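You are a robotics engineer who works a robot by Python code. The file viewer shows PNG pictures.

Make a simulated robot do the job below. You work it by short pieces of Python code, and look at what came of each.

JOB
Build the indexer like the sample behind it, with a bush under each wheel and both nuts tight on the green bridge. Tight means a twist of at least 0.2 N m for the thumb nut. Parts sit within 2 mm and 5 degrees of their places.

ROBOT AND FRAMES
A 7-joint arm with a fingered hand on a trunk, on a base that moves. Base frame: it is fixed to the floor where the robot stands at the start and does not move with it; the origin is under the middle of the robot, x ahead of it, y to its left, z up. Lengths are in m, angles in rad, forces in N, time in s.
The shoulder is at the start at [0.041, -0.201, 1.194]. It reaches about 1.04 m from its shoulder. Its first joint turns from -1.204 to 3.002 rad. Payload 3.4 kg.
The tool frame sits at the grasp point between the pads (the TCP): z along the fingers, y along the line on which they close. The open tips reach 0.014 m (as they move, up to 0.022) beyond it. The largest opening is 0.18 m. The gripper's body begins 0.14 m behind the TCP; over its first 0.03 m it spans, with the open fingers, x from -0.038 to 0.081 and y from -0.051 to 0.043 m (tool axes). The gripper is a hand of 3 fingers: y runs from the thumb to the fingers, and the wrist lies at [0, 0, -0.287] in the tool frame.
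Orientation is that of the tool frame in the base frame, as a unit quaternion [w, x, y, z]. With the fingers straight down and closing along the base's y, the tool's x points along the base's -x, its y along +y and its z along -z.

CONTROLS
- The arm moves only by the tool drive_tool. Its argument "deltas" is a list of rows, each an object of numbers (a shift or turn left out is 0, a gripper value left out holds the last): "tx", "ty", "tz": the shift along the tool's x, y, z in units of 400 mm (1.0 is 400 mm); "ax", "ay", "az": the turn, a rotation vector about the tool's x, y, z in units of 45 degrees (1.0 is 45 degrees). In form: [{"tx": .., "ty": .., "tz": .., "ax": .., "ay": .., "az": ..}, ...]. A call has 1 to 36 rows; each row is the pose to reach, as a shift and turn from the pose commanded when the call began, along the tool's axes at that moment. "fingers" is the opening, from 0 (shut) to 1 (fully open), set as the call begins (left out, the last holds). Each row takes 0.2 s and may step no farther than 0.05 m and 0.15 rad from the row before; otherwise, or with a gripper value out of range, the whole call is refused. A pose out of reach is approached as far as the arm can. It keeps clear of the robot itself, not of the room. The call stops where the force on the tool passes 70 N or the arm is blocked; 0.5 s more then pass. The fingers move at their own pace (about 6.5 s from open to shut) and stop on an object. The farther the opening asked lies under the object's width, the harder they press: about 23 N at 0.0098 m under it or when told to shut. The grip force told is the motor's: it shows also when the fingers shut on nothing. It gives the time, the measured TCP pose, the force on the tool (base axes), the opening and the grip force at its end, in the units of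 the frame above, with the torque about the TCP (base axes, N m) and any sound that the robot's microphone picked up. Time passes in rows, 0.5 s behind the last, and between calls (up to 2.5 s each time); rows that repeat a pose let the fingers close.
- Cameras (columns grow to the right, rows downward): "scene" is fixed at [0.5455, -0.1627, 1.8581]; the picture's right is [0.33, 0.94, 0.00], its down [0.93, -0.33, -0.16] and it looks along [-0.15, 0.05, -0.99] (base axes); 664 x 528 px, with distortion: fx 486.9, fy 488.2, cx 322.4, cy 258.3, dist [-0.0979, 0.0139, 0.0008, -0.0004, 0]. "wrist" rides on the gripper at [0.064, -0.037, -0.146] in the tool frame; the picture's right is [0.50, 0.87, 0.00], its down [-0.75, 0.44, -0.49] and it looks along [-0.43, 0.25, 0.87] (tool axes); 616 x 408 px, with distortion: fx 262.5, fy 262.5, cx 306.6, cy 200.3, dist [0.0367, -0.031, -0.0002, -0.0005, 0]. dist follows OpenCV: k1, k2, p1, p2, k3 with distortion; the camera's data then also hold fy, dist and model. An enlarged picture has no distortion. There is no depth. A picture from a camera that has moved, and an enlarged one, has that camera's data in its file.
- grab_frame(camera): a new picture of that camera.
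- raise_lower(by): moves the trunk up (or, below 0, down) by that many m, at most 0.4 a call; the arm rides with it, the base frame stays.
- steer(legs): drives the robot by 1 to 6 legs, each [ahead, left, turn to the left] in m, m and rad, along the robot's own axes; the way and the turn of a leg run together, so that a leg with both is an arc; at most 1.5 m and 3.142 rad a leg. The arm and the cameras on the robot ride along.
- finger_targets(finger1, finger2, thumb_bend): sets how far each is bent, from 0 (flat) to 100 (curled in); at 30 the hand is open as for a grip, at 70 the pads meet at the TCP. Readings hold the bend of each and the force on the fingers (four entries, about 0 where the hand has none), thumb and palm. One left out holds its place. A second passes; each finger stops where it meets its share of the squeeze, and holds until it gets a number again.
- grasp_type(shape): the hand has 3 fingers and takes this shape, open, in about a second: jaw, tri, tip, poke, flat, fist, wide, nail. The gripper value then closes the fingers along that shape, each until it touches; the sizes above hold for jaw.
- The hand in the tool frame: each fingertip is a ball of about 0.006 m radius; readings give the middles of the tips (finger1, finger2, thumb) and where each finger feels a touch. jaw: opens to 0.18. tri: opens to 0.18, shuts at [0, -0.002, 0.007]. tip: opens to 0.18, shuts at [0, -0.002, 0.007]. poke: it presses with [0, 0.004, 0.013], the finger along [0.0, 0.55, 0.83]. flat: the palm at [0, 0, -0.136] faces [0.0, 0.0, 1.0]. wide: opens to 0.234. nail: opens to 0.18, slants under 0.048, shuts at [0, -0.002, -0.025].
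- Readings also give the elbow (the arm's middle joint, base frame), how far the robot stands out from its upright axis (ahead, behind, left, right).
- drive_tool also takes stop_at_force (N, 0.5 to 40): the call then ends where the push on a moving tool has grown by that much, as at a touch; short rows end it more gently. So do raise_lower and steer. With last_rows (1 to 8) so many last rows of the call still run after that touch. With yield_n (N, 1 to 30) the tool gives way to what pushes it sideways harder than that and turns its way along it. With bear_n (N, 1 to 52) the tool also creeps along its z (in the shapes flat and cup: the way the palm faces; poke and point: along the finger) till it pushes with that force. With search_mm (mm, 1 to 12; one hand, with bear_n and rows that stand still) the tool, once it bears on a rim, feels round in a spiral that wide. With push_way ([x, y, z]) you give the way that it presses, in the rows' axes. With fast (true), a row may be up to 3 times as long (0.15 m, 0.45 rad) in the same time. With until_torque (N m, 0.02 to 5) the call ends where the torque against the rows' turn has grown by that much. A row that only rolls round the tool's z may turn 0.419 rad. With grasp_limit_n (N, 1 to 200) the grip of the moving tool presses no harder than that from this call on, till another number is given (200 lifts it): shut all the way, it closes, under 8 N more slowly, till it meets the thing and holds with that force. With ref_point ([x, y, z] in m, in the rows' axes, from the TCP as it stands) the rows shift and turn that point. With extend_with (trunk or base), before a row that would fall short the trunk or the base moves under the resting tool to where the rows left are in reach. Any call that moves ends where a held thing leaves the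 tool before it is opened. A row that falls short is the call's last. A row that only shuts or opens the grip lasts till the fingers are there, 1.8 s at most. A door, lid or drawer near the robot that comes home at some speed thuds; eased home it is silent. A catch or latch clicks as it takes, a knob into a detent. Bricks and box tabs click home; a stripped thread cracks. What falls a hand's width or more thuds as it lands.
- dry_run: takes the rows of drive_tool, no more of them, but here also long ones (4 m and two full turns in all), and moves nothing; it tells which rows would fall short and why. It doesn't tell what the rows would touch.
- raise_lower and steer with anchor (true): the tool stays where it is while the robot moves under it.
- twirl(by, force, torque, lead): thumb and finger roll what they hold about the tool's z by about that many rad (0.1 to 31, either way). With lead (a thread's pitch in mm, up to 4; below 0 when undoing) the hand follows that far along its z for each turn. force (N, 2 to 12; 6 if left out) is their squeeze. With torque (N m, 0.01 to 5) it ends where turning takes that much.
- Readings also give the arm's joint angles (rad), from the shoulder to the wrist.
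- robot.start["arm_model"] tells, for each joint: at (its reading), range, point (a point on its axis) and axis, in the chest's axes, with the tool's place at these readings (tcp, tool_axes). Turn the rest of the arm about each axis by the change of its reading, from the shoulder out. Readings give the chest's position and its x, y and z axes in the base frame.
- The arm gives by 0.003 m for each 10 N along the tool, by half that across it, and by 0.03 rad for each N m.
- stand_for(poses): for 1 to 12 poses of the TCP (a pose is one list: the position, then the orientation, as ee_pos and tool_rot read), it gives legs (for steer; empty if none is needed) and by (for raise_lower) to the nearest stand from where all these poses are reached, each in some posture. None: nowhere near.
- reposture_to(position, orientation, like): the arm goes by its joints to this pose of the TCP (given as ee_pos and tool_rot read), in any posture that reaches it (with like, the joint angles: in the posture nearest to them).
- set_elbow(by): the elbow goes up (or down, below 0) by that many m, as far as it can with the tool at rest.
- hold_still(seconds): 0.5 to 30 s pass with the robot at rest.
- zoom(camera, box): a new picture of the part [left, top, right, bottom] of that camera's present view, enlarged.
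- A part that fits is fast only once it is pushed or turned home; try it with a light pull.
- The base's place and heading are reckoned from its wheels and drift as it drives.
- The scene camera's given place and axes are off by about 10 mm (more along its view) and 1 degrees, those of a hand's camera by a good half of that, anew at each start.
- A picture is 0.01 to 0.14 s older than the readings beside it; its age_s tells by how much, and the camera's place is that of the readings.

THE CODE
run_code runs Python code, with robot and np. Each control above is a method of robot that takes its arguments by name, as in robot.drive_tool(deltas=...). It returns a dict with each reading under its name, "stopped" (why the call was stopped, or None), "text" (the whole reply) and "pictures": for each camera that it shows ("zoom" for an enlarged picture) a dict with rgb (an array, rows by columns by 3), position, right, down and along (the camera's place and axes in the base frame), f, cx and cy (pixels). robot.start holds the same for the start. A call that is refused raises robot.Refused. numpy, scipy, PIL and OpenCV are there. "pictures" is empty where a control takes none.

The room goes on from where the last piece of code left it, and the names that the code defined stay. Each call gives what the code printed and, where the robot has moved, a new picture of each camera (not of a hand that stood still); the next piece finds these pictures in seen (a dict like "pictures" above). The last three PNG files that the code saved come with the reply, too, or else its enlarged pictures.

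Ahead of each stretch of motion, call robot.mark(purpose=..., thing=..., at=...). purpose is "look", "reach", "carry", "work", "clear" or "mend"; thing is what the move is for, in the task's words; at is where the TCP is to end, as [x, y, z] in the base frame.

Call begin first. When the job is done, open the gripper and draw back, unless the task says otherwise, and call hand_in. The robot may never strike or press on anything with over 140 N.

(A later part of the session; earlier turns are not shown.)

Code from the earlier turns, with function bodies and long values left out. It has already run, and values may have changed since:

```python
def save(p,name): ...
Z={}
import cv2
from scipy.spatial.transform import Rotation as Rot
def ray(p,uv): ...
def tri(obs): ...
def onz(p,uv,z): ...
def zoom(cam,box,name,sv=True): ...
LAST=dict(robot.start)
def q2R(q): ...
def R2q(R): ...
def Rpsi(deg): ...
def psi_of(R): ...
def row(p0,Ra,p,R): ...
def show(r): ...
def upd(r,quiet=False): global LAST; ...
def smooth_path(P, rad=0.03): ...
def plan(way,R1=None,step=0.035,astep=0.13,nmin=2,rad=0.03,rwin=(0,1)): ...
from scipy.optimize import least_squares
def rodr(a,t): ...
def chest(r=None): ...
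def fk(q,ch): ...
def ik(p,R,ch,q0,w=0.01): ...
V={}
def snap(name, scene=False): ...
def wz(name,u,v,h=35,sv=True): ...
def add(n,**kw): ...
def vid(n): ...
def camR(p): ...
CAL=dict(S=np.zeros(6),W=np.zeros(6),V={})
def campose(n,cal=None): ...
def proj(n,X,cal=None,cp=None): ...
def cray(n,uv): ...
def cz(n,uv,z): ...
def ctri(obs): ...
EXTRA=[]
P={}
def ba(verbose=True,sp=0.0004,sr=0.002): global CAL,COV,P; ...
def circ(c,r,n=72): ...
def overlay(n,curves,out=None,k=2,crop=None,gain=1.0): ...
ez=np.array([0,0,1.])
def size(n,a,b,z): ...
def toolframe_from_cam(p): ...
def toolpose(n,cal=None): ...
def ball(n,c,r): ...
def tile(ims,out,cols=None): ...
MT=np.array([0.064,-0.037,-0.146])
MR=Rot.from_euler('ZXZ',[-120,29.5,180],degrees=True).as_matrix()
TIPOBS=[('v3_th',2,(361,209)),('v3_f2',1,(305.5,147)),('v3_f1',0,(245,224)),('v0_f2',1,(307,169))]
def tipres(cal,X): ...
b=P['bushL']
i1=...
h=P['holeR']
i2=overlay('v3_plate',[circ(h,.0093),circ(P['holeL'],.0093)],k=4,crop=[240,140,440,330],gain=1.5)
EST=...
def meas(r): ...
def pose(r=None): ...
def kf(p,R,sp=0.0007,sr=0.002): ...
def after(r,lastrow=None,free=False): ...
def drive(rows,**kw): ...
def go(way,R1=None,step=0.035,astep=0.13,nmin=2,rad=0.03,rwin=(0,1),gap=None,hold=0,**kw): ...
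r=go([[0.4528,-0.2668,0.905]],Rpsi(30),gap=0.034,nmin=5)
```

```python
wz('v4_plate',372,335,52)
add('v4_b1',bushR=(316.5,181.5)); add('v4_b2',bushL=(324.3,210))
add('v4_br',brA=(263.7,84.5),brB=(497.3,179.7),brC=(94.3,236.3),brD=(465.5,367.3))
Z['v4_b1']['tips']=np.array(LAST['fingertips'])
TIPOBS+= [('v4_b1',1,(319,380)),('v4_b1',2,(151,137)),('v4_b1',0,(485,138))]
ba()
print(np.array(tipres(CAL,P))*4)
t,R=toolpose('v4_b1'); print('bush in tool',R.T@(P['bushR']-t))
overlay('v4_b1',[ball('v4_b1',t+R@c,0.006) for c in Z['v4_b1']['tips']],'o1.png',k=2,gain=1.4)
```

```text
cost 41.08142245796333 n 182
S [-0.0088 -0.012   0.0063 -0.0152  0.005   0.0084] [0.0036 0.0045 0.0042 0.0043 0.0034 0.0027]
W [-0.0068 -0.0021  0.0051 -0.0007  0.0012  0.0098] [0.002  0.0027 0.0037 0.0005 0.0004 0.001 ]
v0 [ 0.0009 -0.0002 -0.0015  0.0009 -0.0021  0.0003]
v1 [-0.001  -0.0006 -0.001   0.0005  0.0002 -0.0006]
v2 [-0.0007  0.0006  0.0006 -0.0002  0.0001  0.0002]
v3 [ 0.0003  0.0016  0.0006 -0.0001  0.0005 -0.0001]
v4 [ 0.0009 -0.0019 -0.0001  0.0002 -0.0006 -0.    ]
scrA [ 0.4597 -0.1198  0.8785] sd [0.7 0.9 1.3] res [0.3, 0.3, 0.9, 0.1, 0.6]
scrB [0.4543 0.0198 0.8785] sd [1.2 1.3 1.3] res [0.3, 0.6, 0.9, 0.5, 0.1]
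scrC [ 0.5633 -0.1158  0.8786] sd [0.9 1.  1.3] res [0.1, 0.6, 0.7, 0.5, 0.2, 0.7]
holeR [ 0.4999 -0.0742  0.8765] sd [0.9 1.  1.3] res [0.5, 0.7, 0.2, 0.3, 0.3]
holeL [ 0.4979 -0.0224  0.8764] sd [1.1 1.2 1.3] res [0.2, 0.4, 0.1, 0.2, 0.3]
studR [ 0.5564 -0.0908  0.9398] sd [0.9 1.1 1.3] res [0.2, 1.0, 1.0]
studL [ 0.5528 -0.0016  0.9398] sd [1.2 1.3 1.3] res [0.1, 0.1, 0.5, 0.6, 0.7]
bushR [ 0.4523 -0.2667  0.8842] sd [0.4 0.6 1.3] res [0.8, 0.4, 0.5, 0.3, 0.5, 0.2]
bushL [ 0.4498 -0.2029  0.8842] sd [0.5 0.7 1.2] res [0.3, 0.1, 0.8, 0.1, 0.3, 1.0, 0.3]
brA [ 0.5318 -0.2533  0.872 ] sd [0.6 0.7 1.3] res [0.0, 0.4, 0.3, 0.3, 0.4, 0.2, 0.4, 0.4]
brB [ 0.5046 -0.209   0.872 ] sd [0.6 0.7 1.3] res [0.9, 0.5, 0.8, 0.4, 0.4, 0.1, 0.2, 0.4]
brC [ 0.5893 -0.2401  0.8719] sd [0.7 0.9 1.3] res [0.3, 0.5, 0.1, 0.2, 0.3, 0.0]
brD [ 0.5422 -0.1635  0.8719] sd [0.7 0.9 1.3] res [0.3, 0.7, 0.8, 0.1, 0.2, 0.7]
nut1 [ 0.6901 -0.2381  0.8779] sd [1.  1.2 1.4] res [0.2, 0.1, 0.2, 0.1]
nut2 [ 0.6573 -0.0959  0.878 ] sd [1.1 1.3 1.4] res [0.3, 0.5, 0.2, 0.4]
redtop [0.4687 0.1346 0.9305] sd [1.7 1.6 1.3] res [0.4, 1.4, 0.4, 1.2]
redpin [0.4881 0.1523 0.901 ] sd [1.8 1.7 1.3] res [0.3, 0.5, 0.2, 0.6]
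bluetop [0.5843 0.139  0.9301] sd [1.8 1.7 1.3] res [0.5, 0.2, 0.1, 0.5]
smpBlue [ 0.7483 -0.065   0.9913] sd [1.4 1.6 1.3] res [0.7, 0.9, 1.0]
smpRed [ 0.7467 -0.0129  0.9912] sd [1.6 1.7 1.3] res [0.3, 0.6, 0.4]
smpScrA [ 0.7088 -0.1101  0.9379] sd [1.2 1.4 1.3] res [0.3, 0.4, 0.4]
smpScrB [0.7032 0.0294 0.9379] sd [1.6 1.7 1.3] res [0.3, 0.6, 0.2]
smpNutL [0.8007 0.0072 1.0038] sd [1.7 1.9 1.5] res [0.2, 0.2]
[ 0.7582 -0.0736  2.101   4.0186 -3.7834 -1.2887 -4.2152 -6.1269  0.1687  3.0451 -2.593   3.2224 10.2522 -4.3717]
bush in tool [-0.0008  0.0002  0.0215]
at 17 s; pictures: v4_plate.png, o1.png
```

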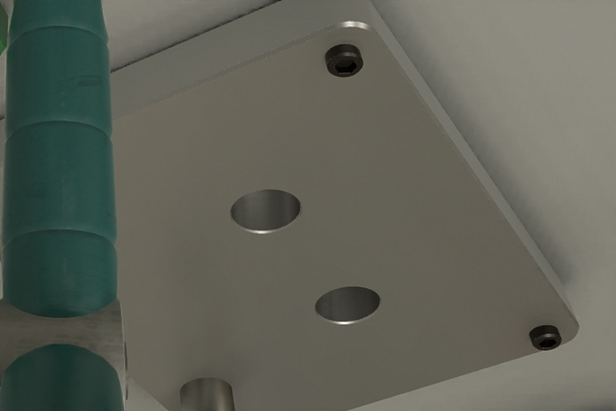

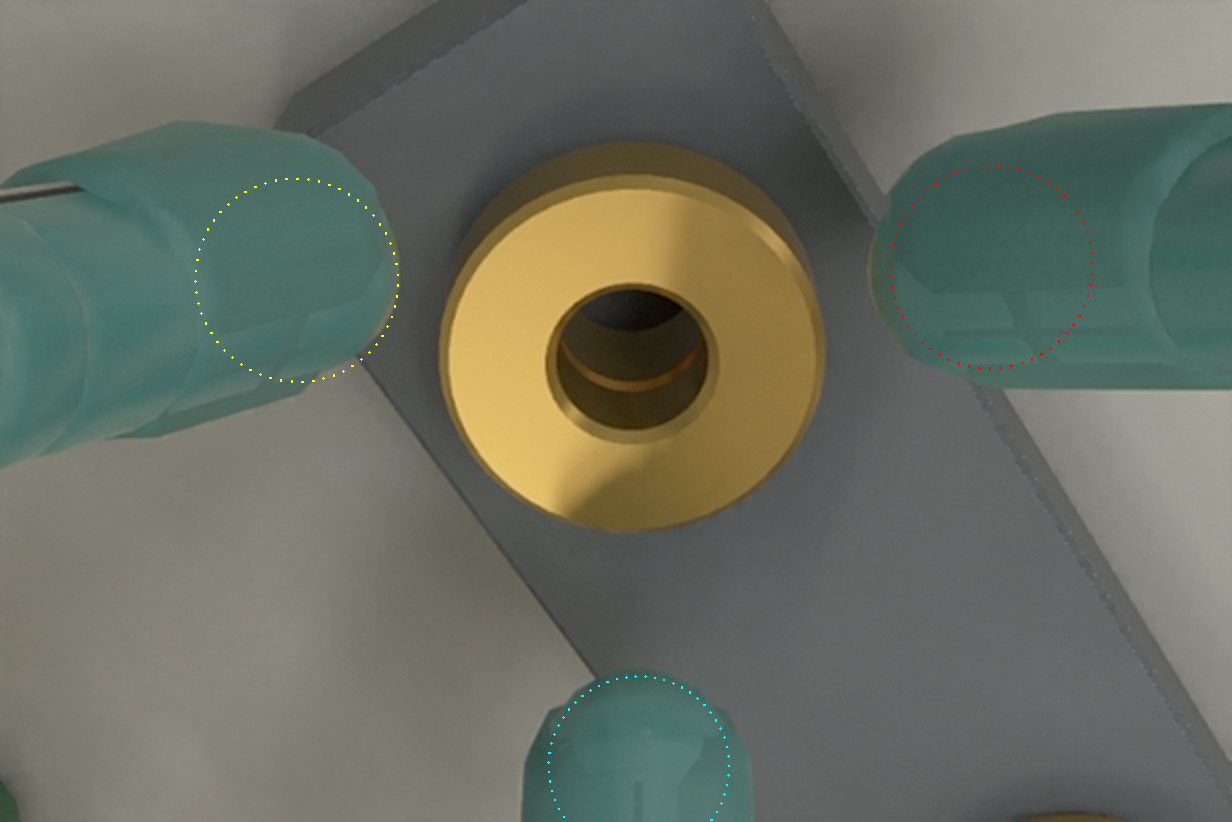

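```python
def line(p1,R1=None,steps=None):
    # rows along a straight line with given fractions
    p0,Ra=pose(); R1=Ra if R1 is None else R1; rv=Rot.from_matrix(Ra.T@R1).as_rotvec()
    return [row(p0,Ra,p0+(np.array(p1)-p0)*u,Ra@Rot.from_rotvec(rv*u).as_matrix()) for u in steps]
def descend(xy,zs,R1=None,nxy=2,**kw):
    p0,Ra=pose(); R1=Ra if R1 is None else R1; rv=Rot.from_matrix(Ra.T@R1).as_rotvec(); rows=[]
    for i,z in enumerate(zs):
        u=min(1,(i+1)/nxy); q=p0[:2]+(np.array(xy[:2])-p0[:2])*u
        rows.append(row(p0,Ra,[q[0],q[1],z],Ra@Rot.from_rotvec(rv*u).as_matrix()))
    if 'gap' in kw: kw['fingers']=float(kw.pop('gap')/0.18)
    return drive(rows,**kw)
r=descend([0.4528,-0.2667],[0.901,0.897,0.894,0.892,0.891,0.890,0.889,0.888,0.887,0.886],Rpsi(30),stop_at_force=2.5)
print(r['text'])
```

```text
t 19.1 pos [ 0.4525 -0.2663  0.8885] psi 30.02 zaxis [-0.0044  0.0009 -1.    ] F [-0.5, 0.2, 0.9] T [0.01, 0.02, 0.01] gap 0.0336 grip 0.1 ff [0.1, 0.5, 0.0, 0.0, 0.7, 0.1] stopped stopped in row 10: the force on the tool changed by as much as was asked; the commanded pose now lies on the row's line, as far along as the tool got
   extra {'touch': [None, [-0.02, 0.0097, 0.0137], [-0.0026, -0.025, 0.0147]], "joints allow a turn about the tool's z of": [1.222, -4.538], 'stopped in row 10': "the force on the tool changed by as much as was asked; the commanded pose now lies on the row's line, as far along as the tool got"}
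   EST [ 0.4524 -0.2668  0.8878] psi 30.04 [-0.0045 -0.0006 -1.    ]
clock: 19.1
ee_pos: [0.4525, -0.2663, 0.8885]
tool_rot: [-0.002, -0.259, 0.966, 0.001]
wrist_force: [-0.5, 0.2, 0.9]
torque: [0.01, 0.02, 0.01]
finger_gap: 0.0336
gripper_force: 0.1
shape: tip
bend: [63.0, 63.0, 62.0]
finger forces: [0.1, 0.5, 0.0, 0.0, 0.7, 0.1]
fingertips: [[0.0205, 0.0126, 0.0072], [-0.0201, 0.0113, 0.0068], [-0.0005, -0.0232, 0.0064]]
touch: [-, [-0.02, 0.0097, 0.0137], [-0.0026, -0.025, 0.0147]]
joint angles: [1.377, 1.449, -1.339, 2.11, -1.616, 1.569, 1.705]
elbow: [0.1917, -0.5061, 1.1823]
joints allow a turn about the tool's z of: [1.222, -4.538]
trunk travel left (down, up): [-0.304, 0.239]
robot x, y, heading: [0.076, 0.0737, 0.0]
stands out: [0.467, 0.285, 0.264, 0.659]
chest position: [0.0965, 0.0681, 1.1979]
chest axes: [[0.9975, 0.0015, -0.0707], [-0.0011, 1.0, 0.0056], [0.0708, -0.0055, 0.9975]]
stopped in row 10: the force on the tool changed by as much as was asked; the commanded pose now lies on the row's line, as far along as the tool got
at 19 s; pictures: scene, wrist
```

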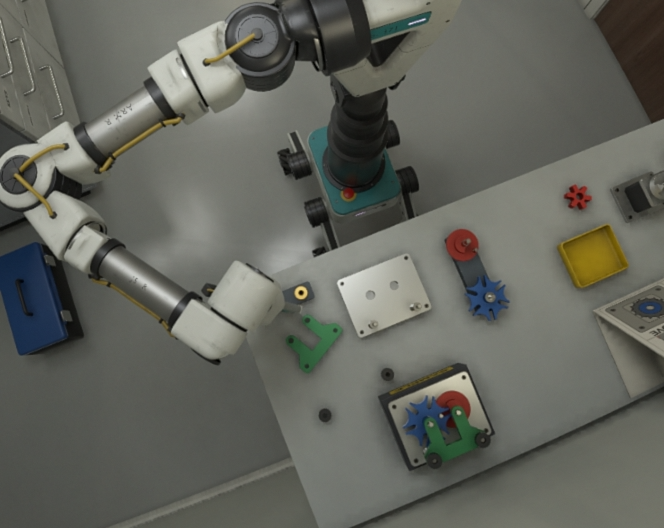

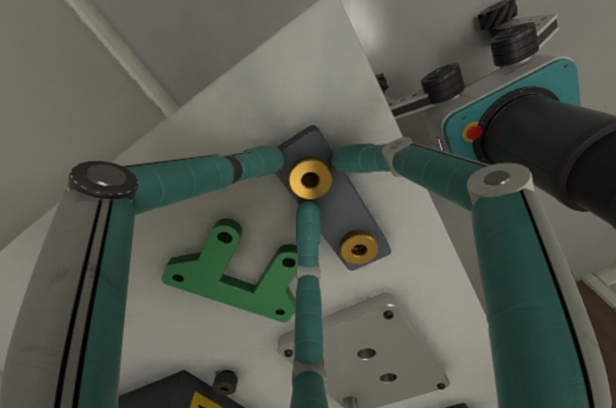

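```python
from scipy.ndimage import map_coordinates, gaussian_filter
def fit_circles(n,c0,circs,free='xy',win=6,iters=3,thr=2.0,axis=None,verbose=True):
    """fit a common shift of horizontal circles (dz,r,a0,a1 deg) to image edges; returns centre"""
    img=np.stack([gaussian_filter(np.asarray(Z[n]['rgb'])[...,k].astype(float),0.8) for k in range(3)],-1); img=255*(img/255)**0.7
    c=np.array(c0,float); cp=campose(n)
    off=[];nrm=[]
    for dz,r,a0,a1 in circs:
        t=np.radians(np.linspace(a0,a1,max(8,int(abs(a1-a0)/4)),endpoint=False)); off.append(np.c_[r*np.cos(t),r*np.sin(t),dz+0*t]); nrm.append(np.c_[-np.sin(t),np.cos(t),0*t])
    off=np.vstack(off);tan=np.vstack(nrm)
    for it in range(iters):
        uv=proj(n,c+off,cp=cp); tv=proj(n,c+off+1e-4*tan,cp=cp)-uv; tv/=np.linalg.norm(tv,axis=1)[:,None]; nv=np.c_[tv[:,1],-tv[:,0]]
        w=win if it==0 else max(2.5,win/(it+1)); s=np.arange(-w,w+.01,0.25)
        S=uv[:,None,:]+s[None,:,None]*nv[:,None,:]
        prof=np.stack([map_coordinates(img[...,k],[S[...,1],S[...,0]],order=1,mode='nearest') for k in range(3)],-1)
        g=np.linalg.norm(gaussian_filter(np.gradient(prof,0.25,axis=1),(0,2,0)),axis=2); j=g.argmax(1); ok=(g.max(1)>thr)&(j>0)&(j<len(s)-1)
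        E=uv+s[j][:,None]*nv
        def f(x):
            d=np.r_[x,0] if free=='xy' else x
            return ((proj(n,c+d+off[ok],cp=cp)-E[ok])*nv[ok]).sum(1)
        so=least_squares(f,np.zeros(len(free)),x_scale=1e-3,loss='cauchy',f_scale=0.5); c=c+(np.r_[so.x,0] if free=='xy' else so.x)
    if verbose: print(n,'fit',c,'n',ok.sum(),'/',len(ok),'med',np.median(abs(so.fun)).round(2))
    return c
def intool(n,X):
    t,R=toolpose(n); return R.T@(X-t)
def rel(n,X):
    t,R=toolpose(n); return X-t
snap('v5'); wz('v5_b1',308,180,40,False); wz('v5_plate',375,350,52,False)
BUSH=[(-0.0007,0.013,0,360),(0,0.0059,0,360)]
p=Z['v5_b1']; u=(np.array([310.5,179])-[306.6,200.3])*p['f']/262.5+[p['cx'],p['cy']]
c=fit_circles('v5_b1',cz('v5_b1',u,0.883),BUSH,'xyz'); print(rel('v5_b1',c),intool('v5_b1',c))
t,R=toolpose('v5_b1')
overlay('v5_b1',[circ(c+dz*ez,r) for dz,r,_,_ in BUSH]+[ball('v5_b1',t+R@q,0.0065) for q in p['tips']],'o1.png',gain=1.4)
```

```text
v5_b1 fit [ 0.4522 -0.265   0.8773] n 66 / 180 med 0.57
[-0.0002  0.0023 -0.0098] [-0.0011  0.0021  0.0098]
at 19 s; pictures: o1.png
```

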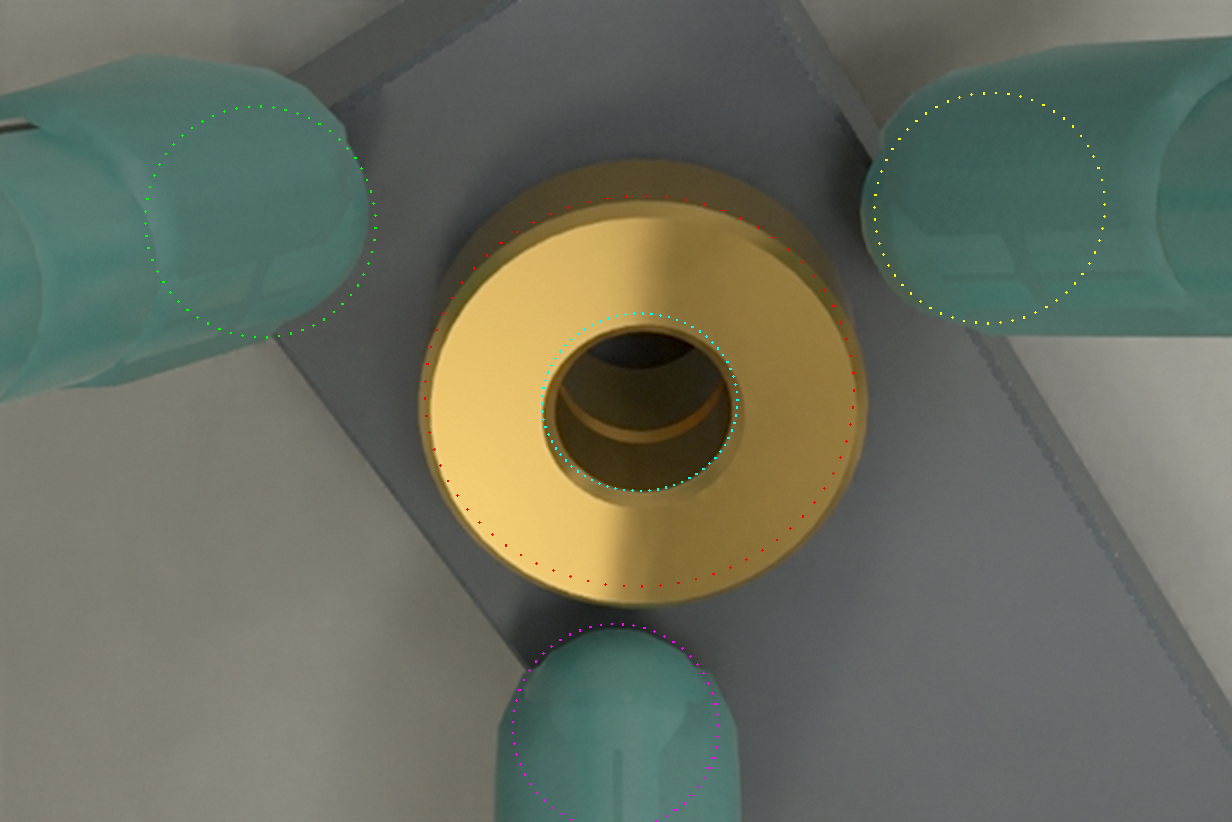

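```python
c=fit_circles('v5_b1',cz('v5_b1',(322,207.5),0.884),BUSH,'xyz'); print(rel('v5_b1',c),intool('v5_b1',c))
for n in ['v4_b1','v3_b1','v2_bush']:
    c=fit_circles(n,P['bushR'],BUSH,'xyz',win=2.5); print(rel(n,c))
wz('v5_br',232,268,54,False); wz('v5_b2',358,247,36,False)
tile([overlay('v5_br',[circ(P[k],r) for k,r in [('brA',.0056),('brB',.0056),('brC',.0046),('brD',.0046)]],k=1,gain=1.4),
overlay('v5_plate',[circ(P[k],r) for k,r in [('holeR',.0094),('holeL',.0094),('scrA',.004),('scrB',.004)]],k=1,gain=1.4),
overlay('v5_b2',[circ(P['bushL']+dz*ez,r) for dz,r,_,_ in BUSH],k=1,gain=1.4),
overlay('v5_b1',[circ(P['bushR']+dz*ez,r) for dz,r,_,_ in BUSH],k=1,gain=1.4)],'o1.png',2)
```

```text
v5_b1 fit [ 0.451  -0.2669  0.8839] n 156 / 180 med 0.37
[-0.0014  0.0004 -0.0033] [0.0009 0.0011 0.0033]
v4_b1 fit [ 0.4525 -0.2667  0.8841] n 154 / 180 med 0.25
[ 0.0006  0.0006 -0.0215]
v3_b1 fit [ 0.4524 -0.2666  0.884 ] n 152 / 180 med 0.24
[ 0.0006 -0.002  -0.0597]
v2_bush fit [ 0.4543 -0.2642  0.8697] n 151 / 180 med 0.23
[ 0.005 -0.009 -0.169]
at 19 s; pictures: o1.png
```

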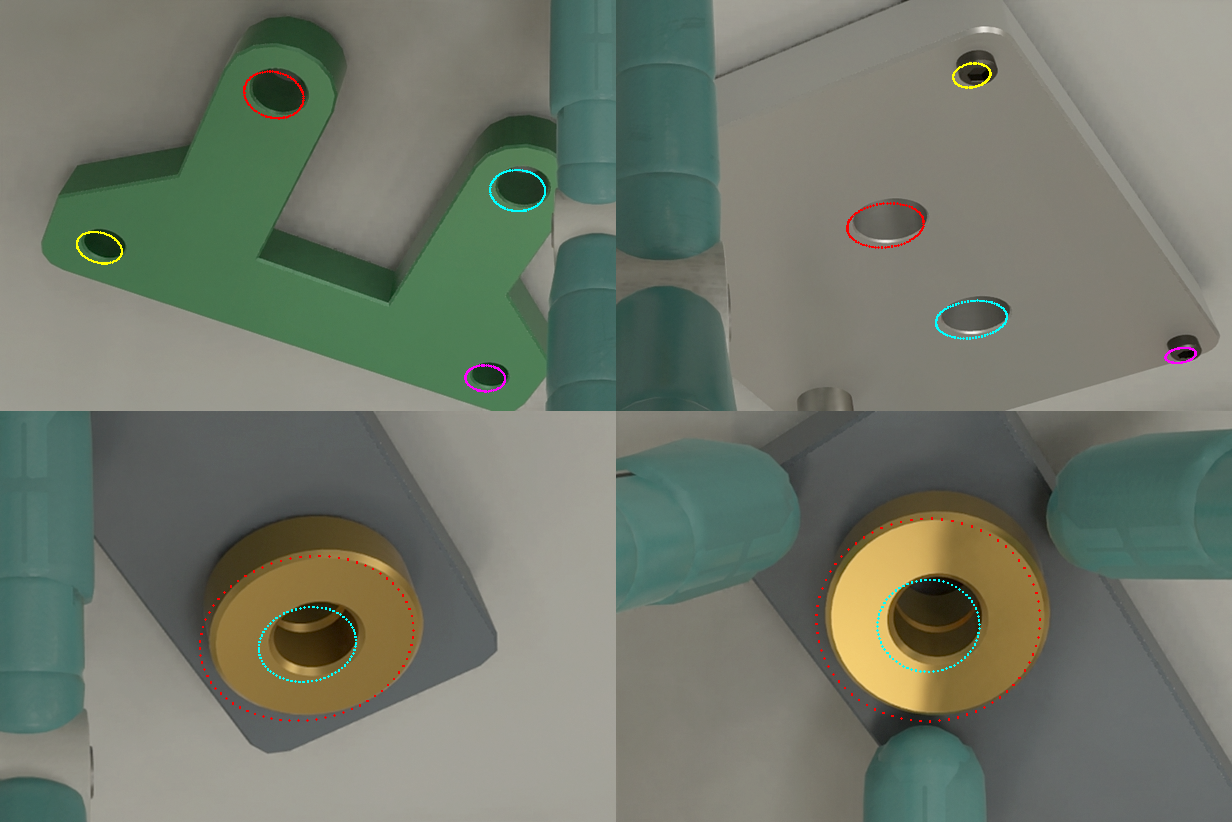

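```python
def shift(d,n=2,hold=0,R1=None,**kw):
    p0,Ra=pose(); rows=line(p0+np.array(d),R1,list(np.arange(1,n+1)/n)+[1]*hold)
    if 'gap' in kw: kw['fingers']=float(kw.pop('gap')/0.18)
    return drive(rows,**kw)
r=shift([-0.0012,0.0003,0.0002],n=1,hold=4,gap=0,grasp_limit_n=12)
print(r['fingertips'],r.get('touch'))
snap('v6'); wz('v6_b1',308,180,40);
```

```text
t 20.6 pos [ 0.4516 -0.265   0.892 ] psi 30.02 zaxis [-0.0024  0.0014 -1.    ] F [-0.4, 0.5, 6.6] T [0.02, -0.03, 0.01] gap 0.0214 grip 12.1 ff [11.4, 16.0, 0.1, 0.1, 13.8, 0.0] stopped None
   extra {'mean force': [-0.27, -0.07, 3.79], 'touch': [[0.0108, 0.0053, 0.0119], [-0.0126, 0.0077, 0.0122], [-0.0009, -0.0123, 0.0107]], "joints allow a turn about the tool's z of": [1.222, -4.538]}
   EST [ 0.4521 -0.2658  0.8917] psi 30.03 [-0.0027  0.     -1.    ]
[[0.012, 0.0049, 0.006], [-0.013, 0.0068, 0.0061], [0.0002, -0.0102, 0.0052]] [[0.0108, 0.0053, 0.0119], [-0.0126, 0.0077, 0.0122], [-0.0009, -0.0123, 0.0107]]
at 21 s; pictures: scene, wrist, v6_b1.png
```

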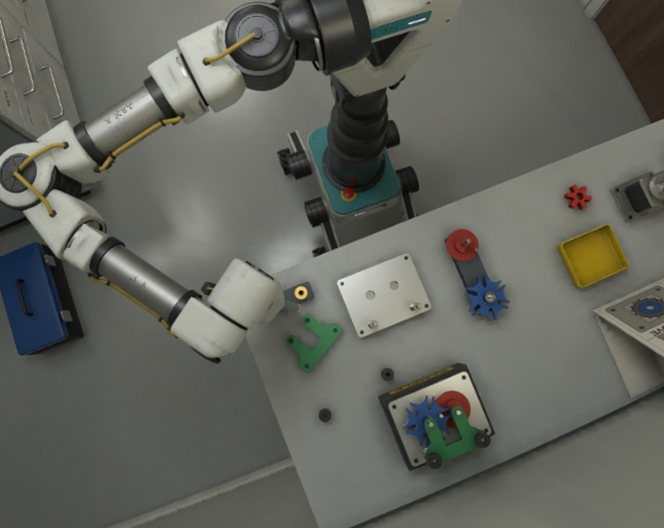

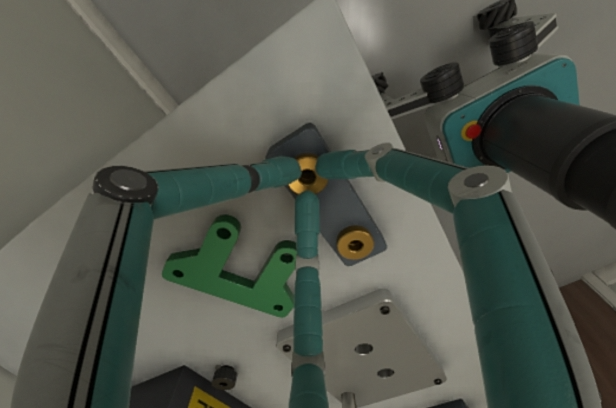

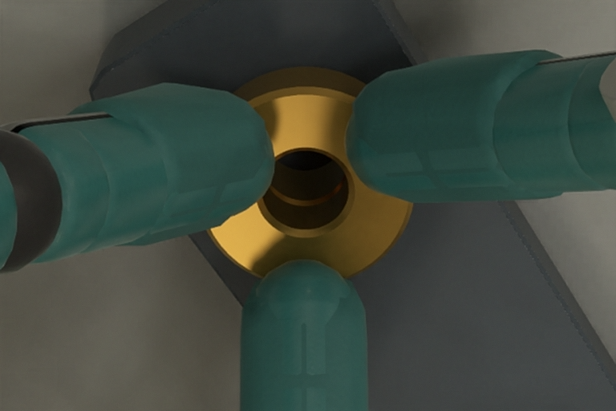

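```python
print(LAST['text'])
g=robot.grab_frame(camera='wrist'); print(g['text'])
wz('v6_b1b',308,180,40);
c=fit_circles('v6_b1',cz('v6_b1',(305,192),0.884),[(0,0.0059,0,360)],'xy'); print(rel('v6_b1',c),intool('v6_b1',c))
c=fit_circles('v5_b2',P['bushL']+[-.0012,0,0],BUSH,'xy')
overlay('v5_b2',[circ(c-.0007*ez,.013),circ(c-.006*ez,.013),circ(c-.007*ez,.013),circ(c-.008*ez,.013),circ(c-.007*ez,.0052)],'o1.png',k=4,crop=[180,80,480,330],gain=2.2)
```

```text
clock: 20.6
ee_pos: [0.4516, -0.265, 0.892]
tool_rot: [-0.001, -0.259, 0.966, 0.001]
wrist_force: [-0.4, 0.5, 6.6]
mean force: [-0.27, -0.07, 3.79]
torque: [0.02, -0.03, 0.01]
finger_gap: 0.0214
gripper_force: 12.1
shape: tip
bend: [67.0, 67.0, 66.0]
finger forces: [11.4, 16.0, 0.1, 0.1, 13.8, 0.0]
fingertips: [[0.012, 0.0049, 0.006], [-0.013, 0.0068, 0.0061], [0.0002, -0.0102, 0.0052]]
touch: [[0.0108, 0.0053, 0.0119], [-0.0126, 0.0077, 0.0122], [-0.0009, -0.0123, 0.0107]]
joint angles: [1.381, 1.45, -1.333, 2.115, -1.611, 1.573, 1.709]
elbow: [0.1922, -0.5022, 1.1836]
joints allow a turn about the tool's z of: [1.222, -4.538]
trunk travel left (down, up): [-0.304, 0.239]
robot x, y, heading: [0.076, 0.0737, 0.0]
stands out: [0.465, 0.285, 0.264, 0.659]
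chest position: [0.0964, 0.0684, 1.1963]
chest axes: [[0.9975, 0.0015, -0.0702], [-0.0011, 1.0, 0.0051], [0.0702, -0.005, 0.9975]]
taken
v6_b1 fit [ 0.4528 -0.2672  0.884 ] n 75 / 90 med 0.28
[ 0.0003 -0.0006 -0.0074] [ 0.0001 -0.0006  0.0074]
v5_b2 fit [ 0.4485 -0.2033  0.8842] n 176 / 180 med 0.25
at 21 s; pictures: v6_b1b.png, o1.png
```

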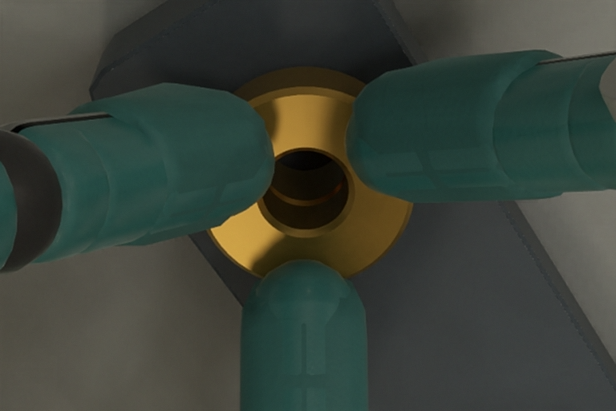

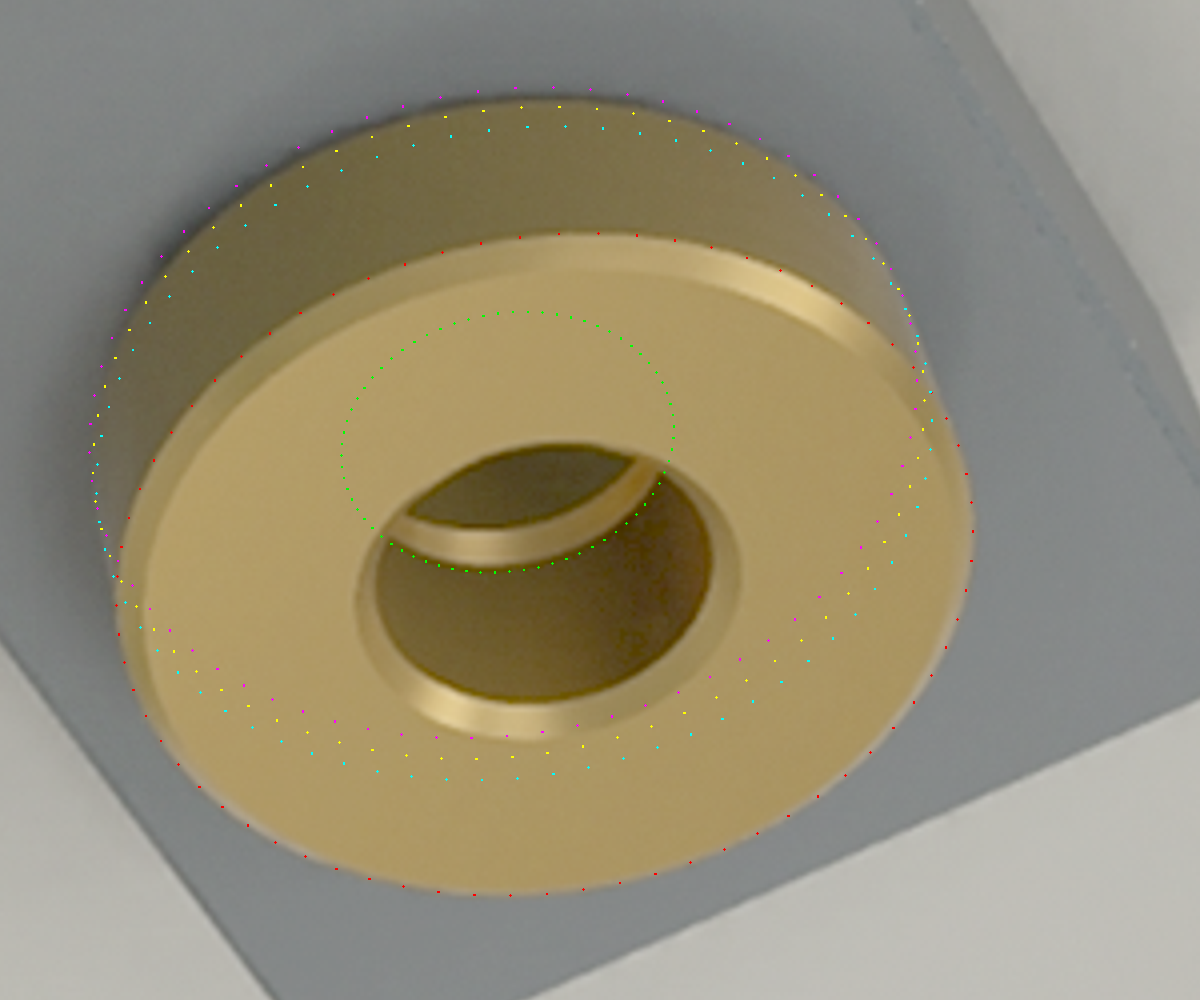

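```python
robot.mark(purpose='carry',thing='first bush',at=[0.498,-0.0224,0.89])
r=shift([0,0,0.009],n=3)
print(r['fingertips'],r.get('touch'),r['bend'])
snap('v7'); wz('v7_b1',308,180,40);
```

```text
t 21.6 pos [ 0.4523 -0.2663  0.8975] psi 30.13 zaxis [ 0.003  -0.0033 -1.    ] F [-0.1, 0.5, -0.2] T [0.06, 0.03, 0.0] gap 0.0211 grip 8.8 ff [6.4, 7.3, 0.0, 0.0, 6.4, 0.0] stopped None
   extra {'touch': [[0.0113, 0.006, 0.0119], [-0.0109, 0.007, 0.0123], [-0.0009, -0.0119, 0.0119]], "joints allow a turn about the tool's z of": [1.222, -4.712]}
   EST [ 0.4521 -0.2662  0.8976] psi 30.09 [ 0.0017 -0.0022 -1.    ]
[[0.012, 0.0049, 0.006], [-0.0126, 0.0066, 0.0056], [-0.0001, -0.012, 0.0058]] [[0.0113, 0.006, 0.0119], [-0.0109, 0.007, 0.0123], [-0.0009, -0.0119, 0.0119]] [67.0, 67.0, 66.0]
at 22 s; pictures: scene, wrist, v7_b1.png
```

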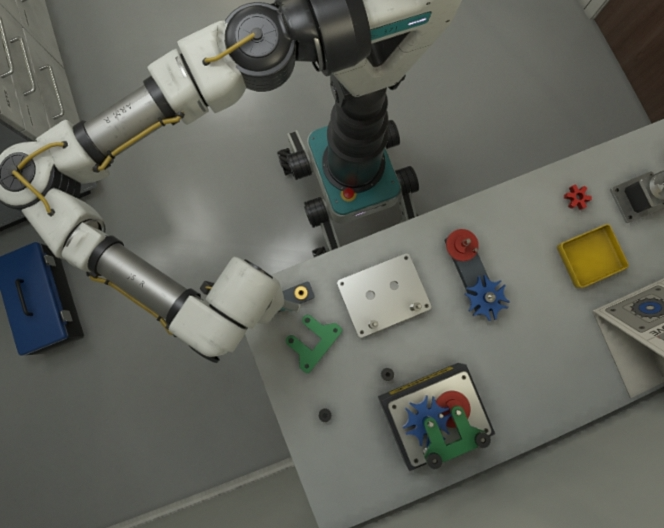

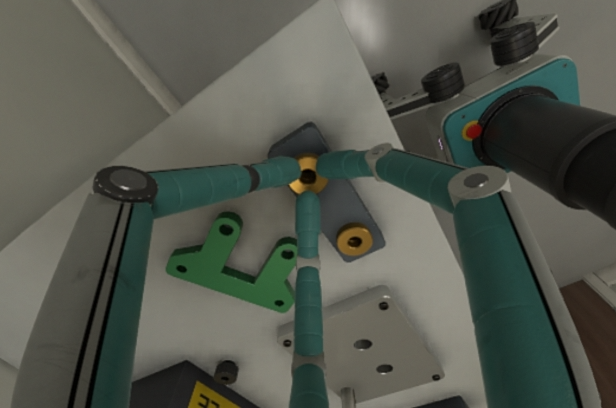

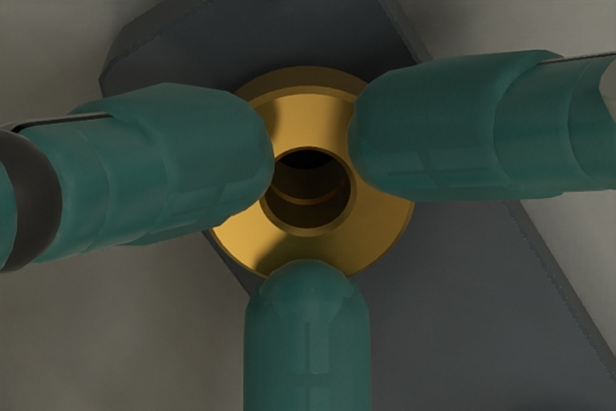

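```python
r=go([[0.4521,-0.2662,0.932],[0.498,-0.0224,0.932],[0.498,-0.0224,0.912]],Rpsi(30),step=0.028,rad=0.02)
print(r['fingertips'],r.get('touch'),r['bend'],r['joint angles'])
snap('v8',True); wz('v8_b1',308,175,40); wz('v8_plate',300,170,130);
```

```text
15 rows
t 24.4 pos [ 0.4934 -0.0477  0.9327] psi 29.55 zaxis [ 0.  0. -1.] F [-0.4, -0.2, -0.4] T [-0.02, 0.01, -0.03] gap 0.0022 grip 0.1 ff [0.0, 0.0, 0.0, 0.1, 0.0, 0.0] stopped stopped in row 12: the held thing left the tool; the commanded pose is now the measured one
   extra {"joints allow a turn about the tool's z of": [0.698, -5.236], 'stopped in row 12': 'the held thing left the tool; the commanded pose is now the measured one'}
   EST [ 0.4942 -0.0483  0.9331] psi 29.65 [ 0.0007 -0.0006 -1.    ]
[[0.0048, 0.0019, 0.0067], [-0.007, 0.0038, 0.0072], [0.0, -0.0085, 0.0073]] None [70.0, 69.0, 70.0] [1.485, 0.812, -1.311, 2.04, -1.604, 1.752, 2.269]
at 24 s; pictures: scene, wrist, v8_b1.png, v8_plate.png
```

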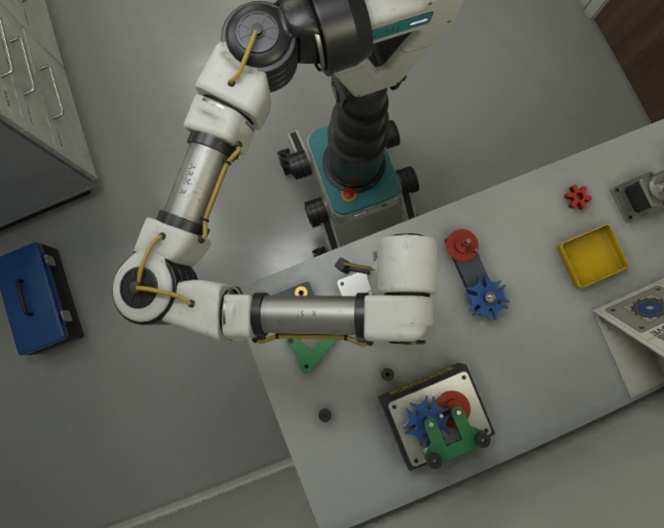

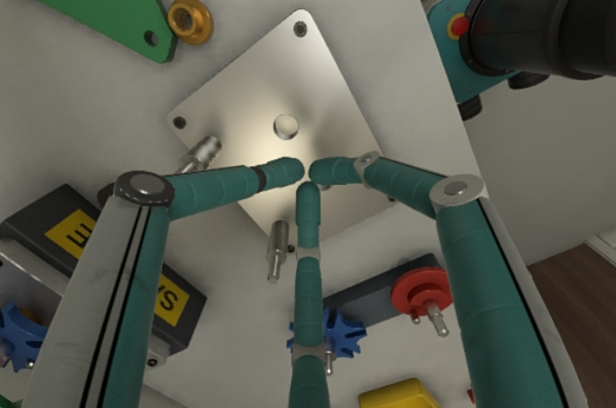

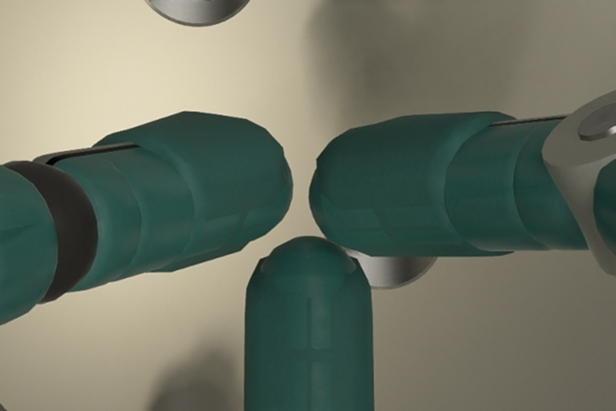

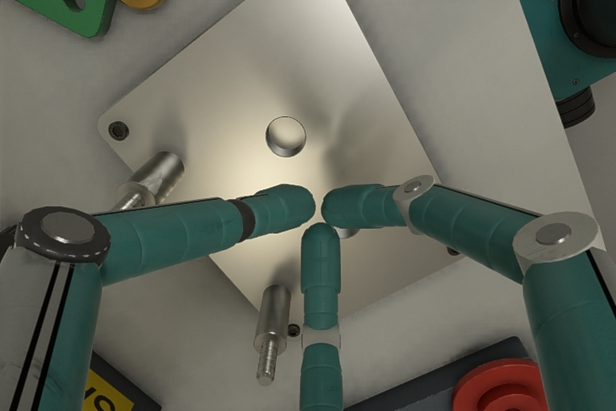

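```python
wz('v8_h',287,100,90,False); wz('v8_hole',287,126,34,False); wz('v8_red',422,302,42,False); wz('v8_blue',328,338,42,False); wz('v8_postL',278,250,40,False); wz('v8_scrA',300,36,34,False); wz('v8_scrC',195,135,34,False)
wz('v8_bush',178,36,36)
zoom('scene',[250,260,370,380],'S8_a')
print(LAST['text'])
```

```text
clock: 24.4
ee_pos: [0.4934, -0.0477, 0.9327]
tool_rot: [0.0, -0.255, 0.967, 0.0]
wrist_force: [-0.4, -0.2, -0.4]
torque: [-0.02, 0.01, -0.03]
finger_gap: 0.0022
gripper_force: 0.1
shape: tip
bend: [70.0, 69.0, 70.0]
finger forces: [0.0, 0.0, 0.0, 0.1, 0.0, 0.0]
fingertips: [[0.0048, 0.0019, 0.0067], [-0.007, 0.0038, 0.0072], [0.0, -0.0085, 0.0073]]
joint angles: [1.485, 0.812, -1.311, 2.04, -1.604, 1.752, 2.269]
elbow: [0.3993, -0.3835, 1.1624]
joints allow a turn about the tool's z of: [0.698, -5.236]
trunk travel left (down, up): [-0.304, 0.238]
robot x, y, heading: [0.076, 0.0737, 0.0]
stands out: [0.531, 0.283, 0.264, 0.539]
chest position: [0.0979, 0.0687, 1.1988]
chest axes: [[0.9974, 0.0013, -0.0714], [-0.001, 1.0, 0.0039], [0.0714, -0.0038, 0.9974]]
stopped in row 12: the held thing left the tool; the commanded pose is now the measured one
at 24 s; pictures: v8_bush.png, S8_a.png
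```

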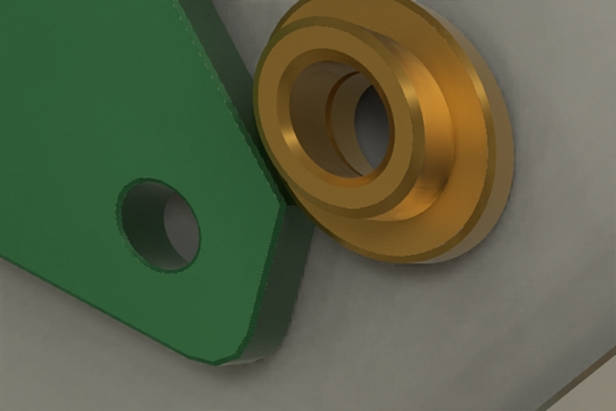

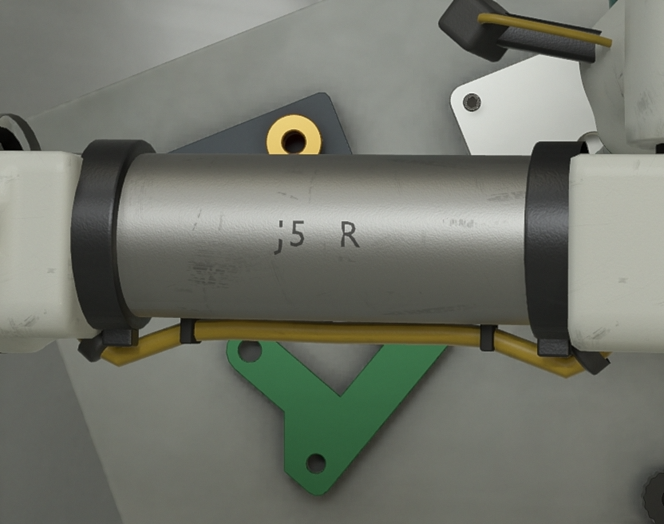

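```python
def undist(v,k=3):
    p=V[v]['full']; K=np.array([[p['f'],0,p['cx']],[0,p['fy'],p['cy']],[0,0,1]]); K2=K.copy(); K2[:2,:2]*=k; K2[:2,2]=(K[:2,2]+.5)*k-.5
    m1,m2=cv2.initUndistortRectifyMap(K,np.array(p['dist']),None,K2,(616*k,408*k),cv2.CV_32FC1)
    q={a:b for a,b in p.items() if a not in('dist','fy','model')}; q['rgb']=cv2.remap(np.asarray(p['rgb']),m1,m2,cv2.INTER_CUBIC); q['f']=K2[0,0];q['cx']=K2[0,2];q['cy']=K2[1,2]; q['tips']=np.array(V[v]['r']['fingertips'])
    Z[v+'_full']=q
for v in V: undist(v)
for v in ['v4','v5','v6','v7']:
    n=v+'_full'
    c=fit_circles(n,P['bushL'],BUSH,'xy',win=5); c=fit_circles(n,c,BUSH,'xyz',win=2.5); print('   bushL rel',rel(n,c))
for n in ['v5_b1','v6_b1','v7_b1']:
    arcs=[(-0.0007,0.013,a,a+36) for a in(-18,102,222)]+[(0,0.0123,a,a+36) for a in(-18,102,222)]
    c=fit_circles(n,cz(n,{'v5_b1':(322,207.5),'v6_b1':(305,192),'v7_b1':(307.5,191.5)}[n],0.890 if n=='v7_b1' else 0.884),arcs,'xyz',win=2.5); print('    in tool',intool(n,c))
ims=[overlay(n,cs,k=1,gain=1.3) for n,cs in [('v8_hole',[circ(P['holeR'],.0094)]),('v8_scrA',[circ(P['scrA'],.004)]),('v8_scrC',[circ(P['scrC'],.004)]),('v8_postL',[circ(P['studL'],.003)]),('v8_red',[circ(P['redtop'],.004),circ(P['redpin'],.003)]),('v8_blue',[circ(P['bluetop'],.004)])]]
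tile(ims,'o1.png',2)
```

```text
v4_full fit [ 0.4498 -0.2034  0.8842] n 109 / 180 med 0.68
v4_full fit [ 0.45   -0.2028  0.8835] n 113 / 180 med 0.66
   bushL rel [-0.0019  0.0644 -0.0222]
v5_full fit [ 0.4486 -0.2037  0.8842] n 109 / 180 med 0.69
v5_full fit [ 0.4484 -0.204   0.8843] n 108 / 180 med 0.5
   bushL rel [-0.004   0.0634 -0.0028]
v6_full fit [ 0.4502 -0.2043  0.8842] n 126 / 180 med 0.65
v6_full fit [ 0.451  -0.2019  0.8816] n 126 / 180 med 0.49
   bushL rel [-0.0016  0.0647 -0.0098]
v7_full fit [ 0.4499 -0.2021  0.8842] n 95 / 180 med 0.84
v7_full fit [ 0.4495 -0.2036  0.886 ] n 89 / 180 med 0.46
   bushL rel [-0.0025  0.0625 -0.0118]
v5_b1 fit [ 0.451  -0.267   0.8841] n 46 / 54 med 0.03
    in tool [0.001 0.001 0.003]
v6_b1 fit [ 0.4527 -0.2674  0.8843] n 42 / 54 med 0.03
    in tool [ 0.0002 -0.0007  0.007 ]
v7_b1 fit [ 0.452  -0.2668  0.8904] n 42 / 54 med 0.02
    in tool [ 0.0003 -0.0006  0.0074]
at 24 s; pictures: o1.png
```

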